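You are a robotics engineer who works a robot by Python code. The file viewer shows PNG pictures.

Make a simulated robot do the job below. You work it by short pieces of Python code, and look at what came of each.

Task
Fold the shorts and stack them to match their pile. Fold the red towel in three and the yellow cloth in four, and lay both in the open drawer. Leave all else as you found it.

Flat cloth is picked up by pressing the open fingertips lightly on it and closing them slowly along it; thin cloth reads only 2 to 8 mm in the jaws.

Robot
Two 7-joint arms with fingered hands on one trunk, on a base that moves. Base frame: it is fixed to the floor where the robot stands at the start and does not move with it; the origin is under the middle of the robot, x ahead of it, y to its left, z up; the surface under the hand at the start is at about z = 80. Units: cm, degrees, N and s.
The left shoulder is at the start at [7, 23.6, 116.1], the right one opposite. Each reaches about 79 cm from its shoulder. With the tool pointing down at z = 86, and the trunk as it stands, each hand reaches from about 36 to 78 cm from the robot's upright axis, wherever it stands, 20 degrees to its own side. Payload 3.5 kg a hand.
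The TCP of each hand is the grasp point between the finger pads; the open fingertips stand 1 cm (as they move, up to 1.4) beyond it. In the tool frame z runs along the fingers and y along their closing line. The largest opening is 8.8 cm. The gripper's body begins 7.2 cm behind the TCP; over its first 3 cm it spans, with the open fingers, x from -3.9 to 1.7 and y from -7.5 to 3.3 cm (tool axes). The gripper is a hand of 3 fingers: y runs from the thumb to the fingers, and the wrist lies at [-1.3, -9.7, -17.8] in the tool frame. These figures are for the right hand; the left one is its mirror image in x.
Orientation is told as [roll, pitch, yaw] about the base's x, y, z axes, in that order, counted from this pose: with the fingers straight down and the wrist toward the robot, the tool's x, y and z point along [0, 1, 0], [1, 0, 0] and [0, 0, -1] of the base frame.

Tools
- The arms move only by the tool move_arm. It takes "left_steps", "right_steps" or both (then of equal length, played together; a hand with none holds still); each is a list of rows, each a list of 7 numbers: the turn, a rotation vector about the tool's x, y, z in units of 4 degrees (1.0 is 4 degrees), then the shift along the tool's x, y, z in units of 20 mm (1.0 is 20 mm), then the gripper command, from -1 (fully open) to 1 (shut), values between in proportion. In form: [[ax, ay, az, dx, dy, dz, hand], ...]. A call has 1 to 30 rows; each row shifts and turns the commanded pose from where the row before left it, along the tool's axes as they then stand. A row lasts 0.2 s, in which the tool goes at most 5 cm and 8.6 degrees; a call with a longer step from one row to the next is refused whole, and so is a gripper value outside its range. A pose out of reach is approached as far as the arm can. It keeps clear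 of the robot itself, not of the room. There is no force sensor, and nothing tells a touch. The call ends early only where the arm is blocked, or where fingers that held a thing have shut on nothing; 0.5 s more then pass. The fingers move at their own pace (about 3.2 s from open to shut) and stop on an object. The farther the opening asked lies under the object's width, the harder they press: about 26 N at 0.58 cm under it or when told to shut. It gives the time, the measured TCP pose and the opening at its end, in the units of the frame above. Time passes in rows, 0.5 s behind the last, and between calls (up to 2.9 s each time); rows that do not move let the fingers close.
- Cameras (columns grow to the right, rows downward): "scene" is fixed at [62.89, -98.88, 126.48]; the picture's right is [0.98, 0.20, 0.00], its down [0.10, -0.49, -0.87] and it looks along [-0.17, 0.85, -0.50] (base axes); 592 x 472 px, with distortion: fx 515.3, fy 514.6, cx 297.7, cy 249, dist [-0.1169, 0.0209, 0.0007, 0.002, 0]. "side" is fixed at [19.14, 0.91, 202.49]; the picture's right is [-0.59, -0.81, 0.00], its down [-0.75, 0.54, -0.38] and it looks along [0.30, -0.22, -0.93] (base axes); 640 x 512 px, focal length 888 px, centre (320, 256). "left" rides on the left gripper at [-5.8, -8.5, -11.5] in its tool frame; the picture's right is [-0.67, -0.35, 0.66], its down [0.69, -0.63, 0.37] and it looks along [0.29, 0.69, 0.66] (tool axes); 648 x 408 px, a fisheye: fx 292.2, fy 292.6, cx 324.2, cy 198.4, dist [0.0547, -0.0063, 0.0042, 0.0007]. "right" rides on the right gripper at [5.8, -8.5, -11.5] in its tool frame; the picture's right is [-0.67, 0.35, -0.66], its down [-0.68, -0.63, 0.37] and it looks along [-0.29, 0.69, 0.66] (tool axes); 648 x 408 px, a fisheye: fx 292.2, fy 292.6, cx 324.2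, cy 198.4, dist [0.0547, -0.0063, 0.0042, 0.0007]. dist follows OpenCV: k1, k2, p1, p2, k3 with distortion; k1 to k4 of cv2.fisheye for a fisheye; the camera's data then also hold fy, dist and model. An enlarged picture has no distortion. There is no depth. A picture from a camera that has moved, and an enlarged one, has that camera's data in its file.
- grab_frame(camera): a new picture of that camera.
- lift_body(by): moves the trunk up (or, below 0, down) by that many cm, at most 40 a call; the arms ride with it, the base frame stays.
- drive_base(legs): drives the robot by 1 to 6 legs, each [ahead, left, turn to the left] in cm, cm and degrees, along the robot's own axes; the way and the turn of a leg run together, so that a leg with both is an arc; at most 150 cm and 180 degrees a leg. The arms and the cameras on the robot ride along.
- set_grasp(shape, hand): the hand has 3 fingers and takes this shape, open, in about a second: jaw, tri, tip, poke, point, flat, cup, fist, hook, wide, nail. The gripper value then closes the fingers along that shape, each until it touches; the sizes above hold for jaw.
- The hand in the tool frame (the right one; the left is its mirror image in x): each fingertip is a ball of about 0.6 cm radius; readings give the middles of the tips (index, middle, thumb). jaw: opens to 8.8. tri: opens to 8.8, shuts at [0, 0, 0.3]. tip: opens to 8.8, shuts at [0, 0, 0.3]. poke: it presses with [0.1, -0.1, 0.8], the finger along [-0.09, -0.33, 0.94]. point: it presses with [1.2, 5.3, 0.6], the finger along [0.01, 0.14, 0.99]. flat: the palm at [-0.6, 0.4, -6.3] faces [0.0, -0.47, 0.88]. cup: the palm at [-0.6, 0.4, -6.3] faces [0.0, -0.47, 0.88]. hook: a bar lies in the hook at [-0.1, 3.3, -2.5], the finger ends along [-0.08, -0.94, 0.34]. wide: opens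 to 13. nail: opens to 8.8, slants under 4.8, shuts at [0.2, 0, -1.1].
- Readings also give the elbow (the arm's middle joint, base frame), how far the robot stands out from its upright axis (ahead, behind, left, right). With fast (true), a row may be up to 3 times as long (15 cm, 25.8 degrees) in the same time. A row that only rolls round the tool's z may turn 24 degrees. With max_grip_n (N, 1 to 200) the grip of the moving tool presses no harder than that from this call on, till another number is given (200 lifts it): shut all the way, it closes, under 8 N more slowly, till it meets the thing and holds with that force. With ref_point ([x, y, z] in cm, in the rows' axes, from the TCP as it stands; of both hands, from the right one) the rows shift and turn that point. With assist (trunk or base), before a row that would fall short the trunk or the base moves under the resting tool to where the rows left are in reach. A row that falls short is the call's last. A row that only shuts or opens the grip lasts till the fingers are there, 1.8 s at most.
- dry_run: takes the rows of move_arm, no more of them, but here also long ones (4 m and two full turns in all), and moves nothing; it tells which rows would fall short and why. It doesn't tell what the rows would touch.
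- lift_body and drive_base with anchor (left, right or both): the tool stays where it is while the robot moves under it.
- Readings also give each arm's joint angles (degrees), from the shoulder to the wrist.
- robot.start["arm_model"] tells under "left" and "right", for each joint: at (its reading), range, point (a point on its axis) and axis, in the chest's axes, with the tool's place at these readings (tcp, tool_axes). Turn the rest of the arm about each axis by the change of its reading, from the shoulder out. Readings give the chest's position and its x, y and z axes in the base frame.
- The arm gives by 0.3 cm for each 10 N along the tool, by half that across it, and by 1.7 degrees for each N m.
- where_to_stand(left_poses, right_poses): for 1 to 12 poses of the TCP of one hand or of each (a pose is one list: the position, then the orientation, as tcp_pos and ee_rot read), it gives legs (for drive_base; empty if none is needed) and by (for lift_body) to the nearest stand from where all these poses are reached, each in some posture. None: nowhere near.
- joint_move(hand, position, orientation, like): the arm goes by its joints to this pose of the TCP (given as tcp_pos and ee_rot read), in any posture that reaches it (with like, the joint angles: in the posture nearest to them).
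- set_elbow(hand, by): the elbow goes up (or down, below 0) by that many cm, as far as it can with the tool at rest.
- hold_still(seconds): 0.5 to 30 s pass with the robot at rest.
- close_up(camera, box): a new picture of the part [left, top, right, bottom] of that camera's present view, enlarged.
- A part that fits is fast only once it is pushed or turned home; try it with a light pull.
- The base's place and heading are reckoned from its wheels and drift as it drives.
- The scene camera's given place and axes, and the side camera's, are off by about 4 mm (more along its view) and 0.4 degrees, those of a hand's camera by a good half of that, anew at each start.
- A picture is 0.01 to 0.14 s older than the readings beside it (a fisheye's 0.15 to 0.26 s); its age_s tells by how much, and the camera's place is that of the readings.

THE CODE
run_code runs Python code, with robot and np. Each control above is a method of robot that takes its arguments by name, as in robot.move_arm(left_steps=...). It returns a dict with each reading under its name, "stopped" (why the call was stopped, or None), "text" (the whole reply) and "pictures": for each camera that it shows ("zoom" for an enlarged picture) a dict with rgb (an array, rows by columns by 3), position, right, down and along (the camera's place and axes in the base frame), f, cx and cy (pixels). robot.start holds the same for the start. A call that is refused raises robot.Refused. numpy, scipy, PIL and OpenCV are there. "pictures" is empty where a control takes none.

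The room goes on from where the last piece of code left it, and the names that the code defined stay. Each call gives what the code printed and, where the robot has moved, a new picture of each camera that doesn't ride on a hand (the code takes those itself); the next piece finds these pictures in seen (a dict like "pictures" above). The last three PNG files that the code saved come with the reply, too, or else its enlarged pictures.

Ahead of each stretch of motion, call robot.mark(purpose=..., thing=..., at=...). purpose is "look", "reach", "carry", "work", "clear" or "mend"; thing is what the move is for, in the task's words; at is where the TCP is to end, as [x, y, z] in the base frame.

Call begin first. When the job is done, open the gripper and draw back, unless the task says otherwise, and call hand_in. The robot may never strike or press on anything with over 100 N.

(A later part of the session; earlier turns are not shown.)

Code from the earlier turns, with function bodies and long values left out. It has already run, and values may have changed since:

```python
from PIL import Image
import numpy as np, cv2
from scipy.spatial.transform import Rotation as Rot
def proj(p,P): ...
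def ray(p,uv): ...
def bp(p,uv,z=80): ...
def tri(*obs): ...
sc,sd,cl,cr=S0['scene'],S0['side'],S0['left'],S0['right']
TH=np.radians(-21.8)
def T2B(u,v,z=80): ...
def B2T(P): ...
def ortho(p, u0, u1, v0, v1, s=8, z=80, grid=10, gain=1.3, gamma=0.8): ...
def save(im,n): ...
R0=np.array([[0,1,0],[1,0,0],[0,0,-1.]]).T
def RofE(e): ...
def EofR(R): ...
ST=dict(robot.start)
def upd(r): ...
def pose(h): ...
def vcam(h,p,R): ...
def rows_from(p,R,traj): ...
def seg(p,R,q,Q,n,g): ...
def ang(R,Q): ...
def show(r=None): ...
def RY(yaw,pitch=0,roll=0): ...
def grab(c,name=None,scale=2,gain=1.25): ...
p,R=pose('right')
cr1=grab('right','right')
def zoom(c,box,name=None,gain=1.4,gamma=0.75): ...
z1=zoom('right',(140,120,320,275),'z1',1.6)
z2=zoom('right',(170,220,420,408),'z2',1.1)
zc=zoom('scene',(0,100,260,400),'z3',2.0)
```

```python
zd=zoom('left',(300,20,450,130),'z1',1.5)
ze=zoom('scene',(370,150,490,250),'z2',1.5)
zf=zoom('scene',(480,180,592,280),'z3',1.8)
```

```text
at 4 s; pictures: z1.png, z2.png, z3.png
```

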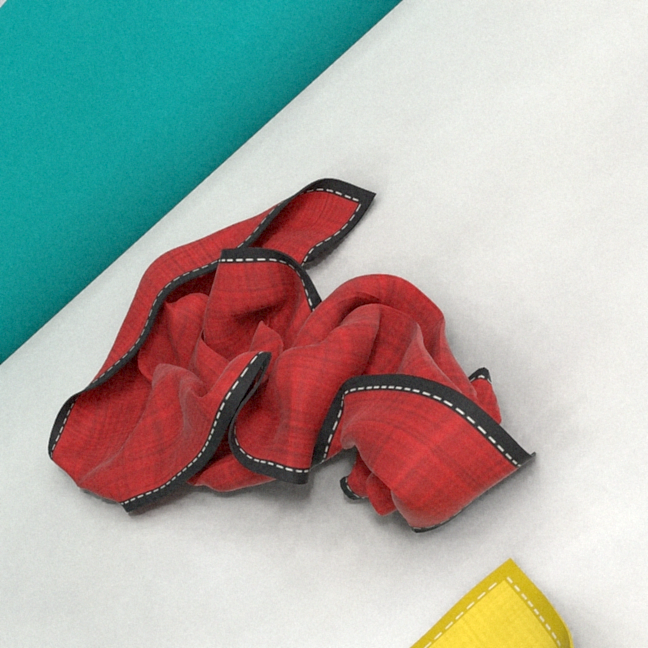

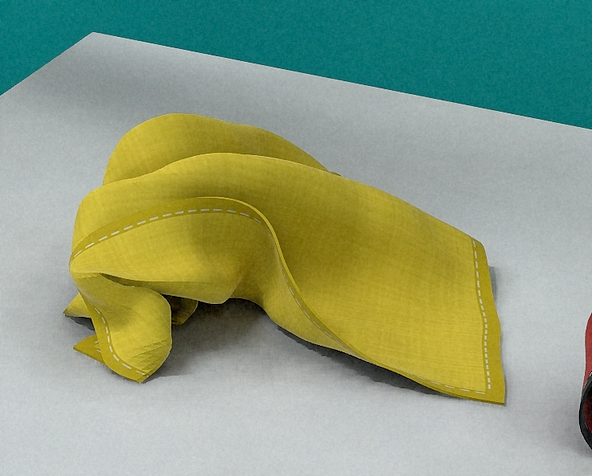

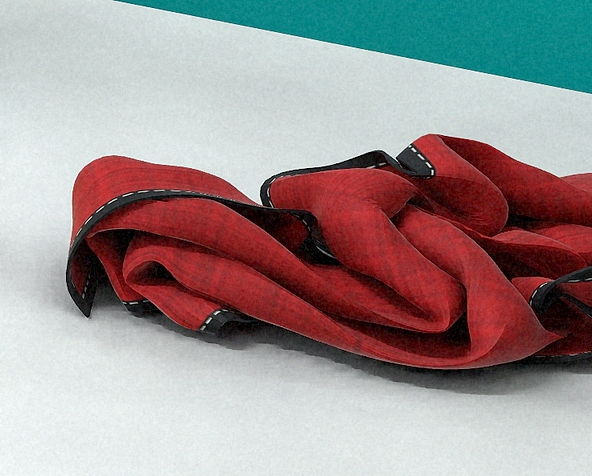

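```python
for z in (92,96,100):
    print(z,bp(zc,[(24,103),(130,127),(235,133),(285,125),(353,75),(352,62),(330,54),(110,50)],z)[:,:2].round(1).tolist())
# wheel seen in first right picture
print('wheel',bp(cr,[(46,318),(25,310),(10,272),(10,365)],0), bp(cr,[(46,318),(25,310),(10,272),(10,365)],10))
print('leg',B2T(bp(cr,[(49,133)],0)))
for z in (80,77,74,71,68,62):
    print(z,B2T(bp(z2,[(170,379),(381,645),(401,108),(531,279),(543,276),(483,645),(118,440),(278,645),(480,298),(368,147)],z))[:,:2].round(1).tolist())
AM=robot.start['arm_model']
def fk(h,q,full=False):
    m=AM[h];R=np.eye(3);t=np.zeros(3);pts=[];axs=[]
    for i in range(7):
        a=np.array(m['axis'][i]);a=a/np.linalg.norm(a);c=np.array(m['point'][i])
        pts.append(R@c+t);axs.append(R@a)
        Ri=Rot.from_rotvec(a*np.radians(q[i]-m['at'][i])).as_matrix()
        t=t+R@(c-Ri@c);R=R@Ri
    P=R@np.array(m['tcp'])+t;Q=R@np.array(m['tool_axes']).T
    return (P,Q,np.array(pts),np.array(axs)) if full else (P,Q)
def chest(): return np.array(ST['chest position']),np.array(ST['chest axes']).T
cp,cR=chest();P,Q=fk('right',ST['right_joint angles']);print(cp+cR@P,EofR(cR@Q))
for h in ('left','right'):
    P,Q,pts,axs=fk(h,AM[h]['at'],True);print(pts,np.linalg.norm(np.diff(pts,axis=0),axis=1), Q.T@(pts[5]-P),Q.T@(pts[6]-P),Q.T@axs[6])
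```

```text
92 [[-14.9, -18.8], [3.2, -23.5], [16.2, -22.7], [20.8, -19.3], [22.1, -0.1], [19.8, 5.5], [15.1, 8.7], [-18.7, 4.0]]
96 [[-5.9, -28.1], [10.1, -32.2], [21.6, -31.6], [25.7, -28.5], [26.8, -11.5], [24.8, -6.6], [20.7, -3.8], [-9.2, -7.9]]
100 [[3.1, -37.4], [17.0, -41.0], [27.0, -40.4], [30.6, -37.8], [31.6, -23.0], [29.8, -18.7], [26.2, -16.3], [0.2, -19.8]]
wheel [[ 21.49 -17.68   0.  ]
 [ 18.85 -11.42   0.  ]
 [ 23.58  -0.53   0.  ]
 [  3.6  -17.74   0.  ]] [[ 22.44 -19.    10.  ]
 [ 20.06 -13.35  10.  ]
 [ 24.32  -3.52  10.  ]
 [  6.3  -19.06  10.  ]]
leg [[48.37 48.56  0.  ]]
80 [[44.2, -51.6], [19.7, -51.8], [43.9, -100.5], [12.5, -100.5], [10.2, -104.0], [9.7, -58.2], [44.3, -46.8], [27.6, -46.8], [20.3, -87.4], [44.0, -88.0]]
77 [[43.5, -53.4], [17.3, -53.6], [43.2, -105.7], [9.5, -105.7], [7.1, -109.4], [6.6, -60.4], [43.5, -48.3], [25.7, -48.2], [17.9, -91.7], [43.2, -92.3]]
74 [[42.7, -55.3], [14.8, -55.5], [42.4, -110.9], [6.5, -111.0], [3.9, -114.9], [3.4, -62.7], [42.8, -49.8], [23.8, -49.7], [15.5, -96.1], [42.5, -96.7]]
71 [[42.0, -57.1], [12.4, -57.3], [41.6, -116.1], [3.6, -116.2], [0.8, -120.3], [0.3, -65.0], [42.0, -51.3], [21.9, -51.2], [13.1, -100.4], [41.7, -101.0]]
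68 [[41.2, -58.9], [9.9, -59.1], [40.9, -121.3], [0.6, -121.4], [-2.3, -125.8], [-2.9, -67.3], [41.3, -52.8], [20.0, -52.7], [10.7, -104.7], [40.9, -105.3]]
62 [[39.7, -62.6], [5.0, -62.8], [39.3, -131.7], [-5.3, -131.8], [-8.5, -136.7], [-9.2, -71.8], [39.8, -55.8], [16.2, -55.7], [5.9, -113.3], [39.4, -114.0]]
[ 34.66 -54.83 115.34] [  0.08 -17.92 -95.05]
[[ 3.67 17.46  0.06]
 [ 5.57 23.79  1.4 ]
 [14.16 25.41 -0.86]
 [35.08 27.08 -4.4 ]
 [39.61 20.45  0.84]
 [43.24  5.78 13.07]
 [47.13  5.77  9.18]] [ 6.74  9.03 21.28  9.59 19.44  5.5 ] [  1.27  -9.69 -17.78] [  1.27  -6.38 -13.39] [-0.  -0.6 -0.8]
[[  3.66 -17.14   0.11]
 [  3.51 -23.88   0.13]
 [  3.43 -32.74   1.87]
 [  6.09 -53.55   5.42]
 [ 14.73 -50.09   3.09]
 [ 29.12 -38.05  -2.  ]
 [ 32.99 -38.06  -5.91]] [ 6.74  9.03 21.28  9.59 19.44  5.5 ] [ -1.26  -9.68 -17.79] [ -1.27  -6.37 -13.39] [-0.   0.6  0.8]
at 4 s; pictures: none, as the robot has not moved
```

```python
zg=zoom('scene',(500,340,592,430),'z1',2.0)
zh=zoom('scene',(160,310,260,390),'z2',1.7)
zi=zoom('right',(0,60,110,130),'z3',1.5)
```

```text
at 4 s; pictures: z1.png, z2.png, z3.png
```

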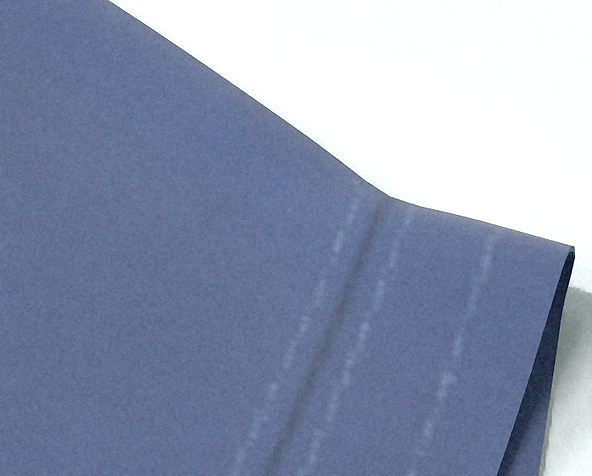

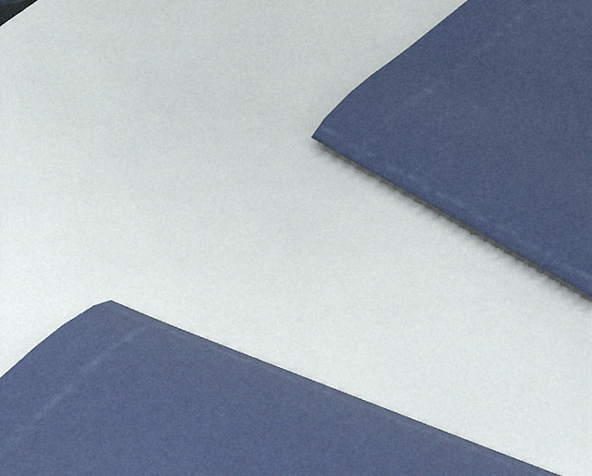

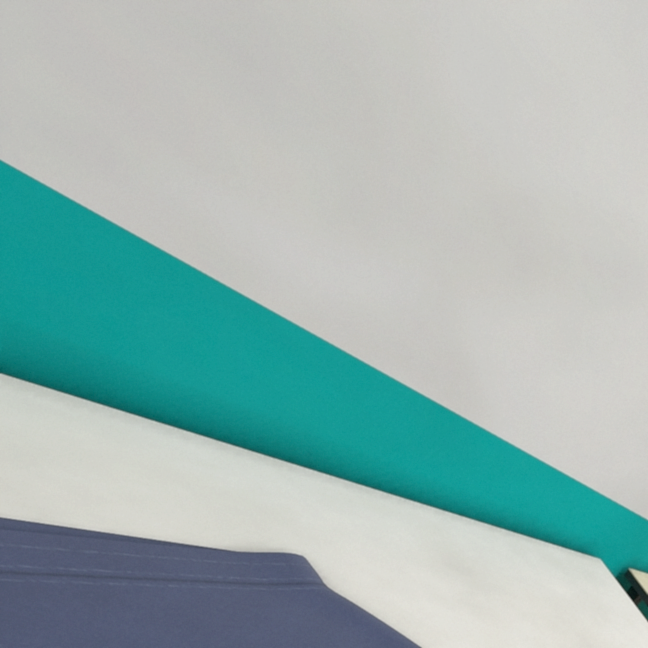

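```python
RT=Rot.from_euler('z',TH).as_matrix()
def OT(yaw=0,pitch=0,roll=0):
    # orientation in table axes: first tilt about tool's own (roll about closing line, pitch about cross line), then yaw
    return RT@Rot.from_euler('xyz',[roll,pitch,yaw],degrees=True).as_matrix()@R0
def PT(u,v,z,R): return [*map(float,T2B(u,v,z)),*map(float,EofR(R))]
for u in (70,80,90,100,110):
    r=robot.where_to_stand(right_poses=[PT(u,-20,81,OT(0))])
    print(u,{k:v for k,v in r.items() if k not in('pictures',)})
p,R=pose('right')
for u in (70,76,80,85,90,100):
    print(u,robot.dry_run(right_steps=rows_from(p,R,seg(p,R,T2B(u,-45,81),OT(0),1,-1)))['text'])
```

```text
70 {'stopped': None, 'text': 'legs: []\nby: -10.0', 'legs': [], 'by': -10.0}
80 {'stopped': None, 'text': 'legs: [[7.5, 0.0, 0.0]]\nby: -10.0', 'legs': [[7.5, 0.0, 0.0]], 'by': -10.0}
90 {'stopped': None, 'text': 'legs: [[15.0, -7.5, 0.0]]\nby: -10.0', 'legs': [[15.0, -7.5, 0.0]], 'by': -10.0}
100 {'stopped': None, 'text': 'legs: [[22.5, -15.0, 0.0]]\nby: -10.0', 'legs': [[22.5, -15.0, 0.0]], 'by': -10.0}
110 {'stopped': None, 'text': 'legs: [[30.0, -15.0, 0.0], [0.0, 0.0, 15.0]]\nby: -10.0', 'legs': [[30.0, -15.0, 0.0], [0.0, 0.0, 15.0]], 'by': -10.0}
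70 every row is in reach
right fingertips at the last pose, as now bent (base frame): [[52.9, -69.1, 81.0], [52.5, -70.5, 80.9], [43.5, -65.9, 81.1]]
76 right hand would fall short: row 1 (row 1: the arm is stretched; short by 1.0 cm and 2.0 degrees; the last pose is in reach with the trunk moved by -15.0 cm; with assist the robot looks for a place from which the rows are in reach)
right fingertips at the last pose, as now bent (base frame): [[58.5, -71.3, 81.0], [58.0, -72.7, 80.9], [49.1, -68.1, 81.1]]
80 right hand would fall short: row 1 (row 1: the arm is stretched; short by 4.3 cm and 7.0 degrees; the last pose is in reach with the trunk moved by -10.0 cm; with assist the robot looks for a place from which the rows are in reach)
right fingertips at the last pose, as now bent (base frame): [[62.2, -72.8, 81.0], [61.8, -74.2, 80.9], [52.8, -69.6, 81.1]]
85 right hand would fall short: row 1 (row 1: the arm is stretched; short by 8.6 cm and 14.0 degrees; no clear posture reaches the last pose from here; it does with the base 0.0 cm ahead and -10.0 to the left and the trunk moved by -15.0; with assist the robot looks for a place from which the rows are in reach)
right fingertips at the last pose, as now bent (base frame): [[66.8, -74.7, 81.0], [66.4, -76.0, 80.9], [57.5, -71.5, 81.1]]
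90 right hand would fall short: row 1 (row 1: the arm is stretched; short by 13.0 cm and 20.0 degrees; no clear posture reaches the last pose from here; it does with the base 14.1 cm ahead and -14.1 to the left; with assist the robot looks for a place from which the rows are in reach)
right fingertips at the last pose, as now bent (base frame): [[71.5, -76.5, 81.1], [71.1, -77.9, 81.0], [62.1, -73.3, 81.1]]
100 right hand would fall short: row 1 (row 1: the arm is stretched; short by 22.4 cm and 29.0 degrees; no clear posture reaches the last pose from here; it does with the base 14.1 cm ahead and -14.1 to the left and the trunk moved by -15.0; with assist the robot looks for a place from which the rows are in reach)
right fingertips at the last pose, as now bent (base frame): [[80.8, -80.2, 81.1], [80.3, -81.6, 81.0], [71.4, -77.0, 81.2]]
at 4 s; pictures: scene, side
```

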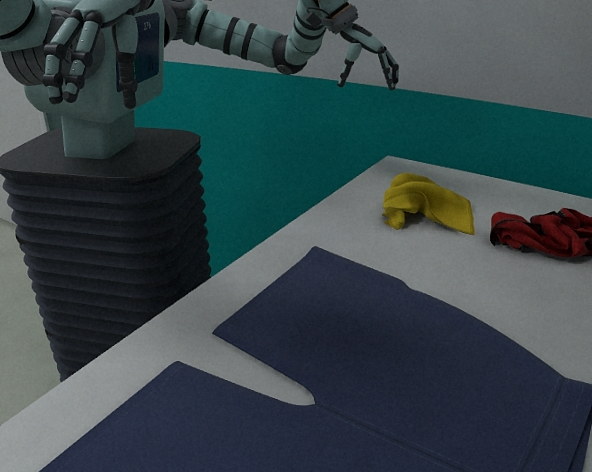

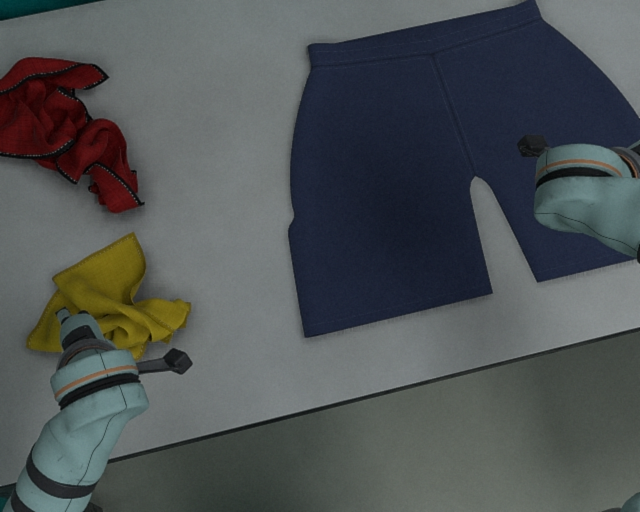

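```python
from scipy.optimize import least_squares
import time
def rotm(a,t):
    K=np.array([[0,-a[2],a[1]],[a[2],0,-a[0]],[-a[1],a[0],0]]);return np.eye(3)+np.sin(t)*K+(1-np.cos(t))*K@K
AX={h:np.array(AM[h]['axis'])/np.linalg.norm(AM[h]['axis'],axis=1,keepdims=True) for h in AM}
PTS={h:np.array(AM[h]['point']) for h in AM};AT={h:np.array(AM[h]['at']) for h in AM};RG={h:np.array(AM[h]['range']) for h in AM}
def fk(h,q,full=False):
    R=np.eye(3);t=np.zeros(3);pts=np.zeros((7,3));axs=np.zeros((7,3));d=np.radians(np.array(q)-AT[h])
    for i in range(7):
        a=AX[h][i];c=PTS[h][i];pts[i]=R@c+t;axs[i]=R@a
        Ri=rotm(a,d[i]);t=t+R@(c-Ri@c);R=R@Ri
    P=R@np.array(AM[h]['tcp'])+t;Q=R@np.array(AM[h]['tool_axes']).T
    return (P,Q,pts,axs) if full else (P,Q)
def ik(h,P,Q,q0,it=60):
    q=np.array(q0,float);lo,hi=RG[h][:,0]+2,RG[h][:,1]-2;lo[3]=8
    for k in range(it):
        p,R,pts,axs=fk(h,q,True)
        E=Q@R.T;w=Rot.from_matrix(E).as_rotvec()
        e=np.r_[P-p,w*25]
        if np.linalg.norm(e)<.03:break
        J=np.r_[np.cross(axs,p-pts).T,axs.T*25]
        for _ in range(3):
            dq=np.degrees(J.T@np.linalg.solve(J@J.T+2*np.eye(6),e))
            bad=((q<=lo)&(dq<0))|((q>=hi)&(dq>0))
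            if not bad.any():break
            J[:,bad]=0
        dq*=min(1,15/max(1e-9,abs(dq).max()))
        q=np.clip(q+dq,lo,hi)
    return q,np.linalg.norm(e),pts
def chest_at(u,v,hd,dz=-10,tilt=7.8,fx=1.1):
    Rz=Rot.from_euler('z',np.degrees(TH)+hd,degrees=True).as_matrix()
    return T2B(u,v,115.4+dz)+Rz@np.array([fx,0,0]),Rz@Rot.from_euler('y',tilt,degrees=True).as_matrix()
SEEDS=[[20,70,-10,100,80,-80,80],[72,23,-32,96,83,-138,105],[60,50,-20,50,90,-100,90]]
def reach(h,ch,P,Q,seeds=None):
    cp,cR=ch;best=None
    for s in (seeds or SEEDS):
        q,e,pts=ik(h,cR.T@(P-cp),cR.T@Q,s)
        if best is None or e<best[1]-.03:best=(q,e,pts@cR.T+cp)
        if e<.05:break
    return best
t0=time.time()
for (u,v,hd) in [(18,0,-30),(18,-10,-30),(18,-25,-30),(17,-25,-45)]:
    ch=chest_at(u,v,hd)
    print('stand',u,v,hd)
    for h,P in [('left',(99,-13,81)),('left',(99,-49,82)),('right',(57,-1,81)),('right',(57,-60,82))]:
        out=[]
        for yaw,roll in ([(0,0),(-45,0),(-90,0),(-90,-30),(-90,-45),(-45,-30)] if h=='left' else [(0,0),(45,0),(90,0),(-45,0),(-90,0)]):
            q,e,pts=reach(h,ch,T2B(*P),OT(yaw,0,roll if h=='right' else -roll));out.append('%d/%d:%.1f(el%d)'%(yaw,roll,e,q[3]))
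        print('  ',h,P,out)
print(time.time()-t0, B2T(OT(-90,0,30)[:,2]))
```

```text
stand 18 0 -30
   left (99, -13, 81) ['0/0:1.9(el23)', '-45/0:2.6(el23)', '-90/0:7.6(el23)', '-90/-30:0.7(el13)', '-90/-45:0.0(el43)', '-45/-30:0.1(el11)']
   left (99, -49, 82) ['0/0:22.0(el8)', '-45/0:20.5(el23)', '-90/0:24.0(el24)', '-90/-30:21.5(el20)', '-90/-45:17.3(el9)', '-45/-30:20.7(el23)']
   right (57, -1, 81) ['0/0:0.0(el100)', '45/0:0.0(el99)', '90/0:0.0(el80)', '-45/0:0.0(el84)', '-90/0:2.3(el63)']
   right (57, -60, 82) ['0/0:0.0(el67)', '45/0:0.1(el10)', '90/0:5.7(el23)', '-45/0:0.0(el80)', '-90/0:0.0(el69)']
stand 18 -10 -30
   left (99, -13, 81) ['0/0:0.0(el39)', '-45/0:0.0(el13)', '-90/0:5.5(el23)', '-90/-30:0.0(el39)', '-90/-45:0.0(el58)', '-45/-30:0.0(el53)']
   left (99, -49, 82) ['0/0:15.6(el8)', '-45/0:14.9(el23)', '-90/0:17.7(el10)', '-90/-30:14.1(el9)', '-90/-45:10.8(el18)', '-45/-30:14.1(el23)']
   right (57, -1, 81) ['0/0:0.0(el83)', '45/0:0.0(el86)', '90/0:0.0(el67)', '-45/0:2.3(el66)', '-90/0:7.8(el62)']
   right (57, -60, 82) ['0/0:0.0(el90)', '45/0:0.0(el66)', '90/0:0.0(el21)', '-45/0:0.0(el97)', '-90/0:0.0(el84)']
stand 18 -25 -30
   left (99, -13, 81) ['0/0:0.0(el57)', '-45/0:0.0(el34)', '-90/0:5.1(el8)', '-90/-30:0.0(el44)', '-90/-45:0.0(el62)', '-45/-30:0.0(el67)']
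   left (99, -49, 82) ['0/0:7.1(el8)', '-45/0:6.8(el10)', '-90/0:10.6(el25)', '-90/-30:5.1(el9)', '-90/-45:2.4(el8)', '-45/-30:5.3(el24)']
   right (57, -1, 81) ['0/0:8.4(el67)', '45/0:5.8(el63)', '90/0:4.7(el53)', '-45/0:13.3(el65)', '-90/0:17.1(el57)']
   right (57, -60, 82) ['0/0:0.0(el110)', '45/0:0.0(el94)', '90/0:0.0(el71)', '-45/0:0.0(el110)', '-90/0:0.0(el94)']
stand 17 -25 -45
   left (99, -13, 81) ['0/0:0.0(el69)', '-45/0:0.0(el49)', '-90/0:3.2(el23)', '-90/-30:0.0(el56)', '-90/-45:0.0(el69)', '-45/-30:0.0(el77)']
   left (99, -49, 82) ['0/0:2.3(el23)', '-45/0:2.4(el23)', '-90/0:7.0(el10)', '-90/-30:0.3(el10)', '-90/-45:0.0(el45)', '-45/-30:0.6(el13)']
   right (57, -1, 81) ['0/0:12.9(el75)', '45/0:10.6(el71)', '90/0:10.7(el66)', '-45/0:15.9(el75)', '-90/0:19.9(el69)']
   right (57, -60, 82) ['0/0:0.0(el91)', '45/0:0.0(el71)', '90/0:0.0(el30)', '-45/0:0.0(el91)', '-90/0:0.0(el71)']
1.832430362701416 [ 0.5   0.   -0.87]
at 4 s; pictures: none, as the robot has not moved
```

```python
robot.mark(purpose='reach',thing='the shorts',at=T2B(99,-13,82).round(1).tolist())
r=upd(robot.lift_body(by=-12,anchor='left'));show();print(r['text'])
cr2=grab('right','right')
```

```text
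t 6.0 stop None
left T [ 50.34  24.67 104.69] B [55.9, 4.21, 104.69] [0.2, 0.0, -0.1] open 8.78 J [106.6, 38.6, -39.5, 99.0, 123.6, -153.0, 131.1] elb [ 28.19  42.62 106.7 ]
right T [ 52.82 -38.09 103.13] B [34.9, -54.98, 103.13] [-0.2, -18.1, -94.9] open 8.78 J [47.0, 147.3, -32.6, 124.8, 120.6, -110.0, 148.9] elb [ 22.13 -37.03 124.5 ]
base [0.26, -0.43, 0.2] [ 0.4 -0.3  0. ] [62.0, 24.0, 36.0, 61.0] chest [6.61, -0.11, 102.17] [-11.1, 34.3]
time_s: 6.0
left_tcp_pos: [55.9, 4.21, 104.69]
left_ee_rot: [0.2, 0.0, -0.1]
left_opening: 8.78
left_shape: jaw
left_fingertips: [[-0.51, 4.89, 0.26], [0.9, 5.09, 0.31], [-0.03, -5.0, 0.1]]
left_joint angles: [106.6, 38.6, -39.5, 99.0, 123.6, -153.0, 131.1]
left_elbow: [42.0, 29.1, 106.7]
right_tcp_pos: [34.9, -54.98, 103.13]
right_ee_rot: [-0.2, -18.1, -94.9]
right_opening: 8.78
right_shape: jaw
right_fingertips: [[0.59, 4.93, 0.26], [-0.95, 4.94, 0.33], [0.03, -5.0, 0.14]]
right_joint angles: [47.0, 147.3, -32.6, 124.8, 120.6, -110.0, 148.9]
right_elbow: [6.8, -42.6, 124.5]
trunk travel left (down, up): [-11.1, 34.3]
robot x, y, heading: [0.26, -0.43, 0.2]
stands out: [62.0, 24.0, 36.0, 61.0]
chest position: [6.61, -0.11, 102.17]
chest axes: [[0.9511, 0.0004, -0.3088], [0.0, 1.0, 0.0011], [0.3088, -0.001, 0.9511]]
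at 6 s; pictures: scene, side, right.png
```

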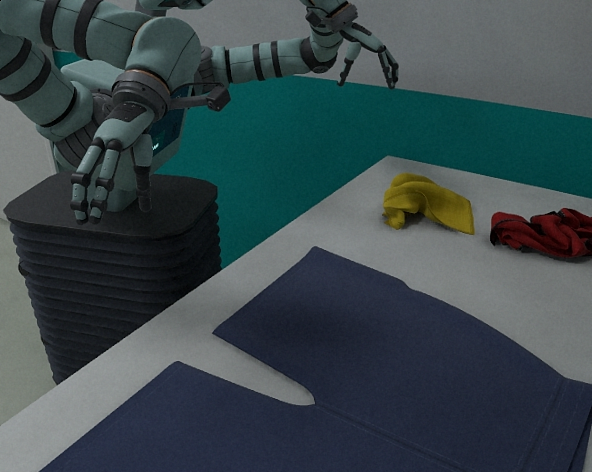

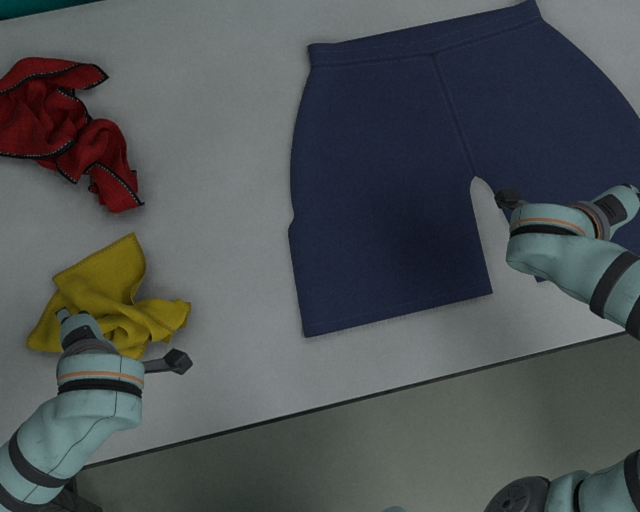

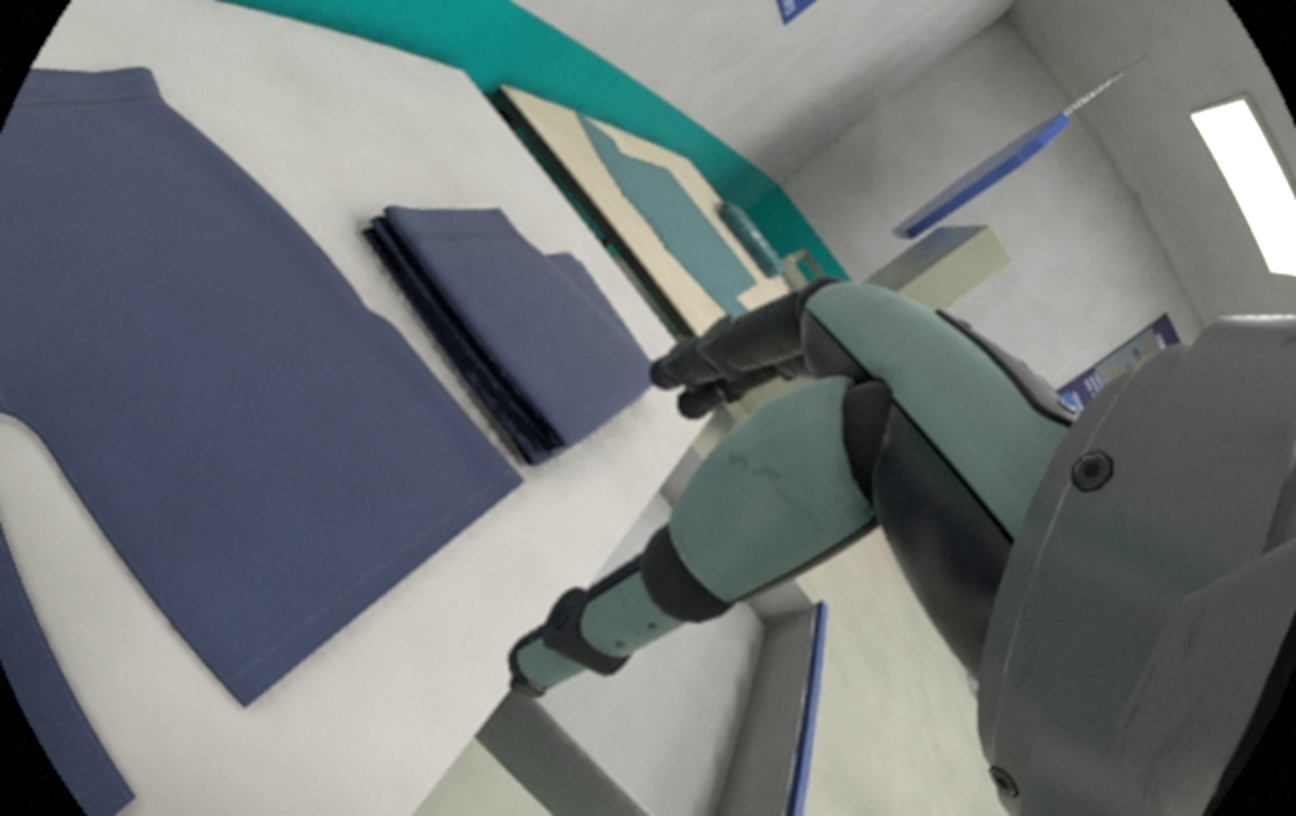

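```python
def triT(*o):
    X,e=tri(*o);return B2T(X).round(1).tolist(),e
H=lambda x,y:(x/2-.25,y/2-.25)
for n,a,b in [('hemR',(449,537),(523,482)),('inseamR',(205,733),(246,707)),('waistR',(117,170),(150,69)),('pile waist L top',(328,290),(386,208)),('pile waist R',(446,273),(501,209)),('pile FL bottom',(458,520),(531,464)),('pile FL top',(487,506),(567,444)),('pile hem R',(527,315),(581,262)),('table BR',(430,116),(464,70)),('drawer panel',(772,631),(827,604)),('drawer floor corner',(718,648),(765,622))]:
    print(n,triT((cr1,H(*a)),(cr2,H(*b))))
for z in (77,75,73,71):
    print(z,B2T(bp(cr1,[H(441,707),H(639,480)],z))[:,:2].tolist(),B2T(bp(cr2,[H(514,690),H(693,447)],z))[:,:2].round(1).tolist())
for z in (66,64,62):
    print(z,B2T(bp(cr1,[H(407,744),H(609,516)],z))[:,:2].round(1).tolist(),B2T(bp(cr2,[H(475,738),H(660,491)],z))[:,:2].round(1).tolist())
def chest_at(u,v,hd,z=102.2,tilt=18,fx=6.35):
    Rz=Rot.from_euler('z',np.degrees(TH)+hd,degrees=True).as_matrix()
    return T2B(u,v,z)+Rz@np.array([fx,0,0]),Rz@Rot.from_euler('y',tilt,degrees=True).as_matrix()
for (u,v,hd) in [(15,0,-30),(15,-5,-30),(15,-10,-20),(17,-24,-30),(16,-24,-40)]:
    ch=chest_at(u,v,hd)
    print('stand',u,v,hd)
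    for h,P in [('left',(99,-13,81)),('left',(99,-49,82)),('right',(57,-1,81)),('right',(57,-60,82))]:
        out=[]
        for yaw,roll in ([(0,0),(-45,0),(-90,0),(-90,-30),(-90,-45),(-45,-30)] if h=='left' else [(0,0),(45,0),(90,0),(-45,0),(-90,0)]):
            q,e,pts=reach(h,ch,T2B(*P),OT(yaw,0,roll if h=='right' else -roll));out.append('%d/%d:%.1f(el%d)'%(yaw,roll,e,q[3]))
        print('  ',h,P,out)
zc2=zoom('scene',(0,140,260,400),'z3',2.0)
```

```text
hemR ([54.6, -64.8, 79.2], [0.06, 0.06])
inseamR ([54.3, -36.2, 77.1], [0.1, 0.1])
waistR ([103.8, -52.0, 79.8], [0.23, 0.23])
pile waist L top ([82.4, -67.2, 82.6], [0.01, 0.01])
pile waist R ([82.1, -86.7, 83.0], [0.14, 0.14])
pile FL bottom ([55.4, -67.0, 79.4], [0.04, 0.04])
pile FL top ([54.8, -67.2, 83.7], [0.02, 0.02])
pile hem R ([73.4, -98.7, 82.3], [0.13, 0.13])
table BR ([123.4, -120.4, 78.7], [0.36, 0.36])
drawer panel ([6.4, -110.6, 76.2], [0.14, 0.14])
drawer floor corner ([6.5, -113.5, 63.0], [0.48, 0.48])
77 [[43.446739240554216, -53.22026260832264], [43.35343220847662, -105.04054305325101]] [[43.1, -51.7], [43.3, -103.3]]
75 [[42.9438356955717, -54.426521135109645], [42.84649899249097, -108.4847752550511]] [[42.4, -53.2], [42.6, -107.9]]
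73 [[42.44093215058919, -55.63277966189664], [42.339565776505324, -111.92900745685122]] [[41.7, -54.8], [41.9, -112.4]]
71 [[41.93802860560668, -56.83903818868366], [41.83263256051968, -115.37323965865133]] [[41.0, -56.3], [41.2, -117.0]]
66 [[40.8, -53.8], [40.5, -108.2]] [[39.4, -53.3], [39.7, -107.2]]
64 [[40.3, -54.7], [40.0, -111.1]] [[38.8, -54.5], [39.0, -110.8]]
62 [[39.8, -55.7], [39.5, -114.0]] [[38.1, -55.8], [38.3, -114.4]]
stand 15 0 -30
   left (99, -13, 81) ['0/0:0.0(el31)', '-45/0:0.0(el15)', '-90/0:5.1(el23)', '-90/-30:0.0(el42)', '-90/-45:0.0(el60)', '-45/-30:0.0(el48)']
   left (99, -49, 82) ['0/0:18.8(el8)', '-45/0:17.6(el23)', '-90/0:20.7(el9)', '-90/-30:17.4(el22)', '-90/-45:14.7(el17)', '-45/-30:17.6(el10)']
   right (57, -1, 81) ['0/0:0.0(el102)', '45/0:0.0(el102)', '90/0:0.0(el85)', '-45/0:0.0(el85)', '-90/0:3.7(el66)']
   right (57, -60, 82) ['0/0:0.0(el79)', '45/0:0.0(el49)', '90/0:2.5(el8)', '-45/0:0.0(el91)', '-90/0:0.0(el81)']
stand 15 -5 -30
   left (99, -13, 81) ['0/0:0.0(el47)', '-45/0:0.0(el36)', '-90/0:4.2(el23)', '-90/-30:0.0(el50)', '-90/-45:0.0(el66)', '-45/-30:0.0(el59)']
   left (99, -49, 82) ['0/0:15.6(el8)', '-45/0:14.4(el23)', '-90/0:17.8(el8)', '-90/-30:13.0(el24)', '-90/-45:11.8(el18)', '-45/-30:14.2(el10)']
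   right (57, -1, 81) ['0/0:0.0(el93)', '45/0:0.0(el95)', '90/0:0.0(el78)', '-45/0:0.0(el73)', '-90/0:5.5(el60)']
   right (57, -60, 82) ['0/0:0.0(el91)', '45/0:0.0(el66)', '90/0:0.0(el25)', '-45/0:0.0(el99)', '-90/0:0.0(el88)']
stand 15 -10 -20
   left (99, -13, 81) ['0/0:0.0(el30)', '-45/0:0.8(el8)', '-90/0:6.2(el23)', '-90/-30:0.0(el32)', '-90/-45:0.0(el56)', '-45/-30:0.0(el48)']
   left (99, -49, 82) ['0/0:16.3(el23)', '-45/0:15.8(el23)', '-90/0:19.1(el8)', '-90/-30:15.6(el8)', '-90/-45:12.6(el18)', '-45/-30:15.0(el23)']
   right (57, -1, 81) ['0/0:0.0(el92)', '45/0:0.0(el98)', '90/0:0.0(el84)', '-45/0:0.0(el71)', '-90/0:7.9(el60)']
   right (57, -60, 82) ['0/0:0.0(el108)', '45/0:0.0(el88)', '90/0:0.0(el66)', '-45/0:0.0(el115)', '-90/0:0.0(el106)']
stand 17 -24 -30
   left (99, -13, 81) ['0/0:0.0(el73)', '-45/0:0.0(el58)', '-90/0:1.9(el8)', '-90/-30:0.0(el64)', '-90/-45:0.0(el77)', '-45/-30:0.0(el82)']
   left (99, -49, 82) ['0/0:3.1(el23)', '-45/0:3.0(el8)', '-90/0:7.1(el23)', '-90/-30:0.6(el12)', '-90/-45:0.0(el43)', '-45/-30:1.5(el8)']
   right (57, -1, 81) ['0/0:6.3(el68)', '45/0:3.0(el63)', '90/0:2.7(el53)', '-45/0:12.3(el66)', '-90/0:16.0(el66)']
   right (57, -60, 82) ['0/0:0.0(el121)', '45/0:0.0(el106)', '90/0:0.0(el86)', '-45/0:0.0(el121)', '-90/0:0.0(el105)']
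stand 16 -24 -40
   left (99, -13, 81) ['0/0:0.0(el77)', '-45/0:0.0(el60)', '-90/0:1.3(el8)', '-90/-30:0.0(el65)', '-90/-45:0.0(el78)', '-45/-30:0.0(el85)']
   left (99, -49, 82) ['0/0:0.3(el11)', '-45/0:0.2(el10)', '-90/0:4.8(el24)', '-90/-30:0.0(el42)', '-90/-45:0.0(el59)', '-45/-30:0.0(el39)']
   right (57, -1, 81) ['0/0:12.2(el67)', '45/0:8.7(el64)', '90/0:7.3(el61)', '-45/0:13.7(el71)', '-90/0:18.3(el62)']
   right (57, -60, 82) ['0/0:0.0(el108)', '45/0:0.0(el92)', '90/0:0.0(el68)', '-45/0:0.0(el107)', '-90/0:0.0(el91)']
at 6 s; pictures: z3.png
```

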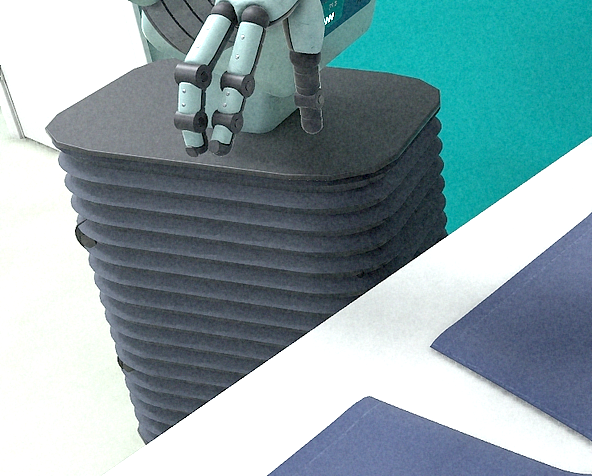

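```python
for z in (76,78,80,82):
    print(z,bp(zc2,[(46,128),(58,145),(75,150),(335,173),(380,168),(400,158),(440,110),(439,92),(425,80),(400,74),(140,68)],z)[:,:2].round(1).tolist())
```

```text
76 [[-26.3, -8.5], [-21.3, -12.6], [-18.3, -13.4], [16.1, -12.7], [20.8, -10.5], [22.2, -7.5], [22.4, 7.0], [20.2, 12.9], [16.7, 16.7], [12.3, 18.2], [-27.1, 12.8]]
78 [[-22.8, -12.1], [-18.0, -16.0], [-15.1, -16.8], [17.9, -16.1], [22.5, -14.0], [23.8, -11.2], [24.0, 2.8], [21.9, 8.4], [18.6, 12.1], [14.3, 13.5], [-23.6, 8.4]]
80 [[-19.2, -15.7], [-14.7, -19.4], [-11.9, -20.2], [19.8, -19.5], [24.2, -17.5], [25.5, -14.8], [25.6, -1.4], [23.6, 4.0], [20.4, 7.5], [16.3, 8.9], [-20.0, 3.9]]
82 [[-15.7, -19.2], [-11.3, -22.8], [-8.7, -23.6], [21.6, -23.0], [25.8, -21.0], [27.1, -18.4], [27.2, -5.6], [25.3, -0.4], [22.2, 3.0], [18.3, 4.3], [-16.4, -0.5]]
at 6 s; pictures: none, as the robot has not moved
```

```python
def foldpt(s,vs,ve,L,z0=81,z1=82.5,bulge=0.25):
    # s 0..1 ; between triangle and circle
    c=(vs+ve)/2;h=(vs-ve)/2;a=np.pi*s
    x,y=np.cos(a),np.sin(a);k=(1-bulge)/(abs(x)+y)+bulge
    return c+h*x*k,z0+(z1-z0)*s+L*y*k
def foldposes(s):
    vl,zl=foldpt(s,-13,-48.6,16.5);vr,zr=foldpt(s,-1.5,-60,28)
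    return (T2B(98.5,vl,zl),OT(-90,0,30+12*np.sin(np.pi*min(s*1.2,.5)))),(T2B(57,vr,zr),OT(90-0*s,-30*s,0))
for st in [(15,-1,-33),(15,-6,-33),(15,-12,-33),(15.5,-25,-33),(15.5,-25,-40)]:
    ch=chest_at(*st);print(st)
    for i,h in enumerate(('left','right')):
        out=[]
        for s in np.linspace(0,1,11):
            P,Q=foldposes(s)[i];q,e,pts=reach(h,ch,P,Q);out.append('%.1f(%d)'%(e,q[3]))
        print('  ',h,out)
```

```text
(15, -1, -33)
   left ['0.0(52)', '0.0(54)', '0.0(54)', '0.0(49)', '0.0(38)', '1.0(8)', '3.3(23)', '5.6(8)', '7.7(23)', '9.7(9)', '12.8(8)']
   right ['0.0(80)', '0.0(86)', '0.0(87)', '0.0(84)', '0.0(77)', '3.0(65)', '4.1(65)', '5.1(55)', '4.8(8)', '5.0(8)', '8.1(23)']
(15, -6, -33)
   left ['0.0(58)', '0.0(61)', '0.0(62)', '0.0(60)', '0.0(53)', '0.0(36)', '0.5(11)', '2.4(23)', '4.2(9)', '6.0(24)', '9.6(8)']
   right ['0.0(73)', '0.0(82)', '0.0(85)', '0.0(84)', '0.0(80)', '0.4(69)', '2.5(68)', '3.8(62)', '4.9(48)', '3.7(8)', '5.1(8)']
(15, -12, -33)
   left ['0.0(62)', '0.0(66)', '0.0(68)', '0.0(67)', '0.0(63)', '0.0(53)', '0.0(44)', '0.0(31)', '0.5(11)', '2.5(23)', '4.8(9)']
   right ['0.0(62)', '0.0(75)', '0.0(80)', '0.0(82)', '0.0(80)', '0.0(72)', '0.0(73)', '0.9(71)', '2.4(64)', '3.1(51)', '2.2(8)']
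(15.5, -25, -33)
   left ['0.0(61)', '0.0(69)', '0.0(74)', '0.0(76)', '0.0(75)', '0.0(71)', '0.0(69)', '0.0(66)', '0.0(62)', '0.0(57)', '0.0(46)']
   right ['4.9(54)', '0.0(48)', '0.0(61)', '0.0(70)', '0.0(74)', '0.0(75)', '0.0(83)', '0.0(85)', '0.0(83)', '0.0(77)', '0.0(62)']
(15.5, -25, -40)
   left ['0.0(65)', '0.0(72)', '0.0(77)', '0.0(80)', '0.0(80)', '0.0(77)', '0.0(77)', '0.0(74)', '0.0(72)', '0.0(67)', '0.0(60)']
   right ['7.9(60)', '1.9(48)', '0.0(50)', '0.0(59)', '0.0(64)', '0.0(64)', '0.0(73)', '0.0(74)', '0.0(72)', '0.0(65)', '0.0(48)']
at 6 s; pictures: none, as the robot has not moved
```

```python
def chestclr(ch,pts):
    cp,cR=ch;L=(pts-cp)@cR
    S=np.r_[np.linspace(L[2],L[3],6),np.linspace(L[3],L[5],6)]
    d=np.maximum(abs(S-[0,0,-8])-[11,13,16],0);return np.linalg.norm(d,axis=1).min()
for st in [(16.5,-16,-25),(16.5,-19,-25),(16.5,-22,-25),(16,-16,-33),(16,-19,-33),(17,-22,-18),(17,-25,-18)]:
    ch=chest_at(*st);o=[]
    for yaw,roll in[(-90,40),(-75,40),(-60,35)]:
        q,e,pts=reach('left',ch,T2B(98.5,-48.6,82.5),OT(yaw,0,roll));o.append('%.1f(%d)'%(e,q[3]))
    o.append('|')
    for yaw,roll in[(90,0),(70,0),(70,-20),(45,0),(45,20),(45,-20),(60,20),(30,30)]:
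        q,e,pts=reach('right',ch,T2B(57,-1.5,81),OT(yaw,0,roll));o.append('%.1f(j2 %d c%d)'%(e,q[1],chestclr(ch,pts)))
    print(st,*o)
```

```text
(16.5, -16, -25) 4.9(9) 5.5(23) 6.2(23) | 0.0(j2 -16 c6) 0.0(j2 -15 c6) 0.0(j2 -16 c6) 0.0(j2 -17 c6) 0.0(j2 -13 c6) 0.0(j2 -21 c5) 0.0(j2 -14 c6) 0.0(j2 -10 c7)
(16.5, -19, -25) 3.4(9) 3.5(23) 4.5(23) | 0.0(j2 -21 c5) 0.0(j2 -21 c5) 0.0(j2 -21 c5) 0.0(j2 -21 c5) 0.0(j2 -18 c5) 0.0(j2 -21 c4) 0.0(j2 -19 c5) 0.0(j2 -15 c6)
(16.5, -22, -25) 1.4(8) 1.4(8) 2.8(23) | 0.0(j2 -21 c4) 0.0(j2 -21 c4) 0.0(j2 -21 c4) 0.0(j2 -21 c4) 0.0(j2 -21 c5) 0.7(j2 -21 c0) 0.0(j2 -21 c5) 0.0(j2 -20 c5)
(16, -16, -33) 1.8(8) 2.2(21) 3.4(23) | 0.0(j2 -21 c4) 0.0(j2 -21 c5) 0.0(j2 -21 c5) 0.0(j2 -21 c4) 0.0(j2 -21 c5) 0.0(j2 -21 c3) 0.0(j2 -21 c5) 0.0(j2 -20 c5)
(16, -19, -33) 0.1(11) 0.2(11) 1.7(8) | 0.3(j2 -21 c1) 0.0(j2 -21 c3) 0.0(j2 -21 c3) 0.0(j2 -21 c3) 0.0(j2 -21 c4) 2.1(j2 -21 c1) 0.0(j2 -21 c4) 0.0(j2 -21 c5)
(17, -22, -18) 4.8(8) 4.2(23) 5.4(23) | 0.0(j2 -17 c5) 0.0(j2 -17 c5) 0.0(j2 -18 c5) 0.0(j2 -19 c5) 0.0(j2 -14 c6) 0.0(j2 -21 c4) 0.0(j2 -15 c6) 0.0(j2 -12 c7)
(17, -25, -18) 2.9(23) 2.7(23) 3.7(23) | 0.0(j2 -21 c4) 0.0(j2 -21 c5) 0.0(j2 -21 c4) 0.0(j2 -21 c4) 0.0(j2 -19 c5) 0.3(j2 -21 c0) 0.0(j2 -20 c5) 0.0(j2 -16 c6)
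at 6 s; pictures: none, as the robot has not moved
```

```python
def baseT():
    x,y,h=ST['robot x, y, heading'];t=B2T([x,y,0]);return np.array([t[0],t[1],h-np.degrees(TH)])
def leg_to(u,v,hd,frm=None):
    b=baseT() if frm is None else np.array(frm,float);th=np.radians(hd-b[2]);a=np.radians(b[2])
    d=np.array([[np.cos(a),np.sin(a)],[-np.sin(a),np.cos(a)]])@(np.array([u,v])-b[:2])
    if abs(th)>1e-4:
        V=np.array([[np.sin(th),-(1-np.cos(th))],[1-np.cos(th),np.sin(th)]])/th;d=np.linalg.solve(V,d)
    return [round(float(d[0]),2),round(float(d[1]),2),round(float(np.degrees(th)),2)]
L=leg_to(15.5,-8,-33);print(L)
r=upd(robot.drive_base(legs=[L]));show();print(baseT())
cl2=grab('left','left');cr3=grab('right','right')
```

```text
[16.39, -6.46, -55.0]
t 9.0 stop None
left T [ 63.95 -34.76 104.55] B [46.47, -56.02, 104.55] [0.1, 0.0, -55.0] open 8.78 J [106.3, 38.5, -39.4, 99.0, 123.4, -152.9, 131.0] elb [ 65.88  -6.39 106.5 ]
right T [ 14.   -72.85 103.1 ] B [-14.06, -72.84, 103.1] [0.2, -17.9, -149.9] open 8.78 J [47.2, 147.3, -32.8, 124.9, 120.4, -109.7, 149.0] elb [ -2.9  -47.15 124.5 ]
base [10.91, -12.5, -54.9] [14.77 -7.55  0.  ] [62.0, 26.0, 36.0, 61.0] chest [14.57, -18.14, 102.19] [-11.1, 34.4]
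[ 14.77  -7.55 -33.1 ]
at 9 s; pictures: scene, side, left.png, right.png
```

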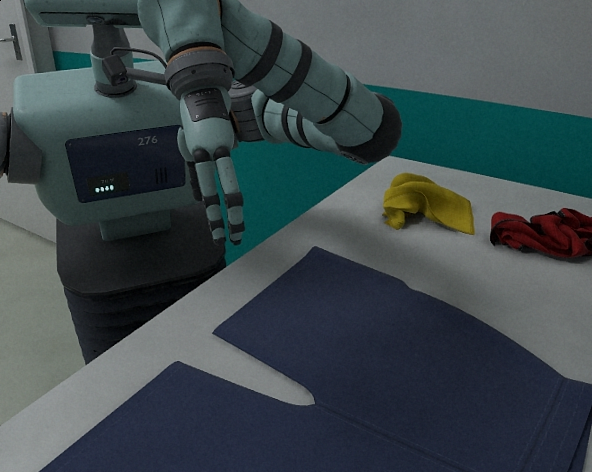

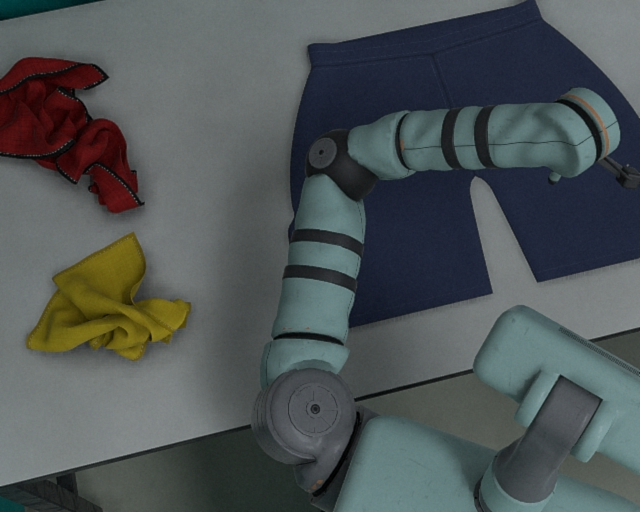

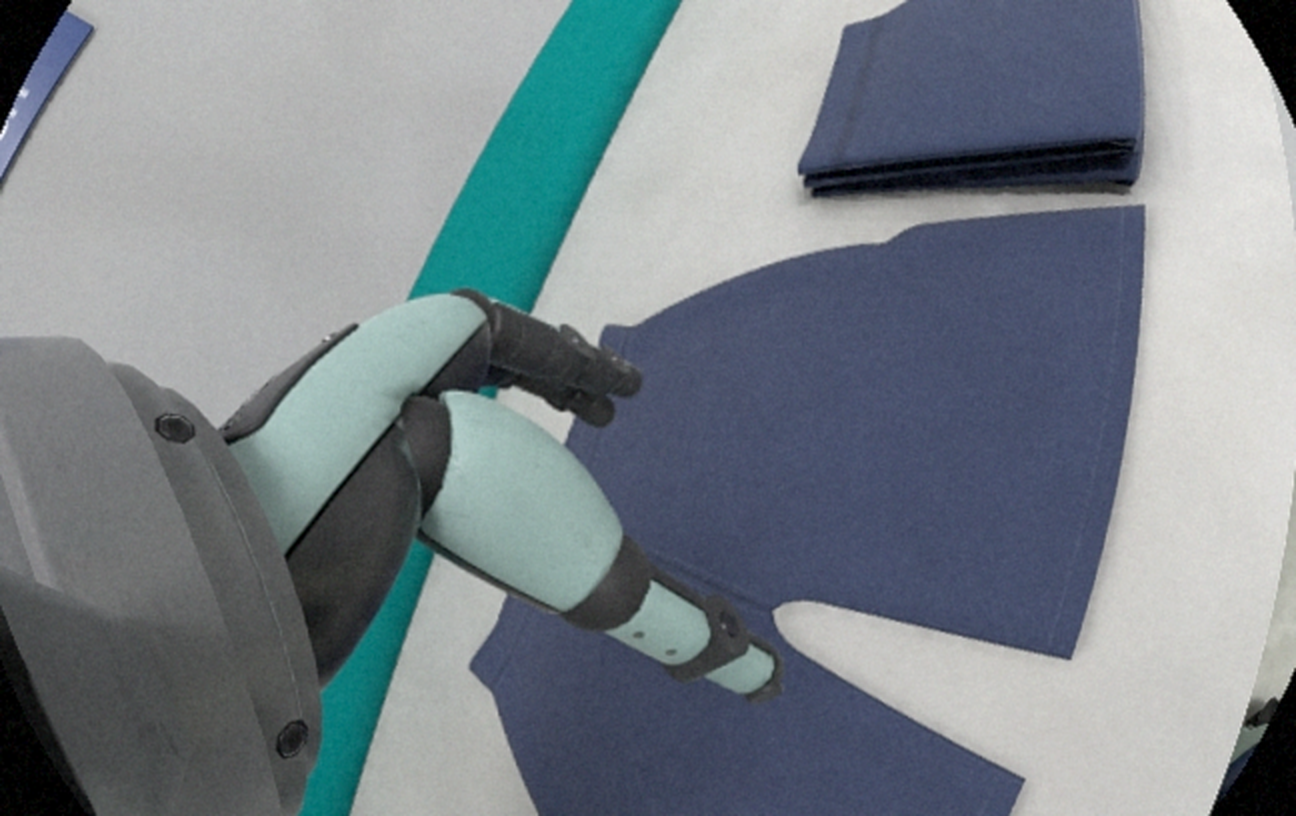

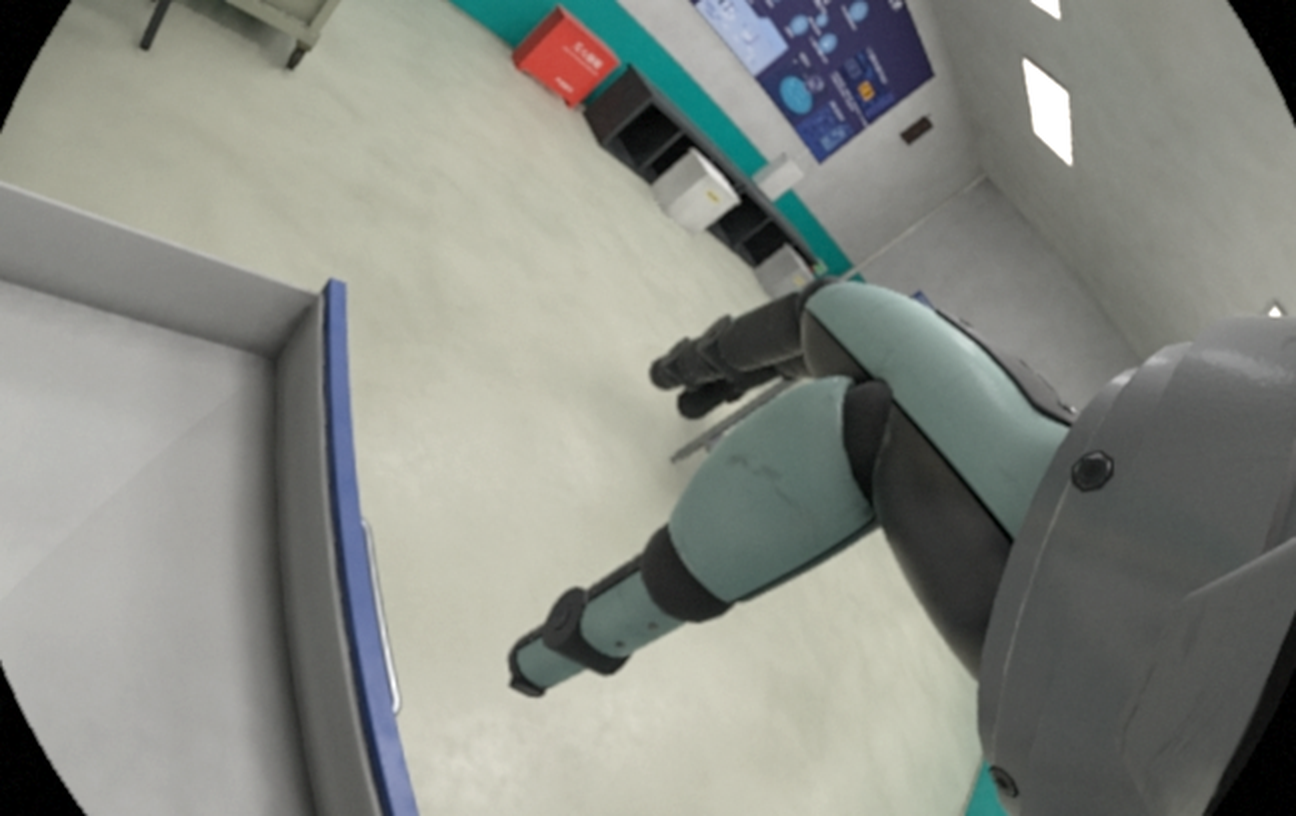

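```python
print('left cam',B2T(bp(cl2,[H(1024,778),H(1071,659),H(1144,206),H(773,612)],80.4)),B2T(bp(cl2,[H(470,666),H(606,325)],81.3)))
print('side',B2T(bp(seen['side'],[(491.5,293),(538.5,281),(476,177)],80.4)),B2T(bp(sd,[(306,337)],80.4)),B2T(bp(sd,[(308,45),(535,0)],81.3)))
print('scene',B2T(bp(seen['scene'],[(212.5,332.5),(177.5,361),(314,403),(316,246)],80.4)))
print('waistL',triT((sd,(308,45)),(cl2,H(470,666)),(cr,H(820,235))))
for n,o in [('pile waist L top',[(cr1,H(328,290)),(cr2,H(386,208)),(cl2,H(798,171))]),('pile waist R',[(cr1,H(446,273)),(cr2,H(501,209)),(cl2,H(845,26))]),('pile FL bottom',[(cr1,H(458,520)),(cr2,H(531,464)),(cl2,H(1133,185))]),('pile FL top',[(cr1,H(487,506)),(cr2,H(567,444)),(cl2,H(1136,139))]),('hemR',[(cr1,H(449,537)),(cr2,H(523,482)),(cl2,H(1144,206))]),('drawer panel',[(cr1,H(772,631)),(cr2,H(827,604)),(cr3,H(345,283))]),('drawer floor corner',[(cr1,H(718,648)),(cr2,H(765,622)),(cr3,H(275,358))])]:
    print(n,triT(*o))
zz=zoom('scene',(190,190,260,260),'z1',1.8)
p,R=pose('left');tips=np.array(ST['left_fingertips'])@R.T+p
print(proj(zz,tips),zz['f'])
zp=zoom('left',(380,0,600,120),'z2',1.5)
```

```text
left cam [[ 54.74 -27.09  80.4 ]
 [ 54.82 -33.89  80.4 ]
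 [ 55.6  -62.21  80.4 ]
 [ 73.56 -29.95  80.4 ]] [[102.73 -10.11  81.3 ]
 [102.94 -48.86  81.3 ]]
side [[ 53.76 -27.02  80.4 ]
 [ 53.85 -34.3   80.4 ]
 [ 72.38 -30.68  80.4 ]] [[53.9   0.81 80.4 ]] [[101.66 -11.29  81.3 ]
 [101.1  -50.15  81.3 ]]
scene [[ 54.36 -27.77  80.4 ]
 [ 54.41 -34.81  80.4 ]
 [ 73.14 -31.17  80.4 ]
 [ 53.78   1.12  80.4 ]]
waistL ([101.1, -11.3, 82.1], [0.1, 0.51, 0.58])
pile waist L top ([78.7, -61.0, 87.6], [0.81, 0.76, 0.68])
pile waist R ([78.5, -77.6, 87.9], [1.0, 0.81, 0.91])
pile FL bottom ([55.6, -61.4, 84.2], [0.81, 0.48, 0.65])
pile FL top ([55.1, -62.2, 87.3], [0.79, 0.44, 0.71])
hemR ([54.9, -60.4, 83.2], [0.64, 0.46, 0.61])
drawer panel ([8.7, -107.0, 78.0], [0.39, 0.28, 0.39])
drawer floor corner ([11.2, -105.2, 68.1], [0.8, 0.59, 0.3])
[[320.16 321.03]
 [426.04 310.36]
 [161.41  27.15]] 3474.5
at 9 s; pictures: z1.png, z2.png
```

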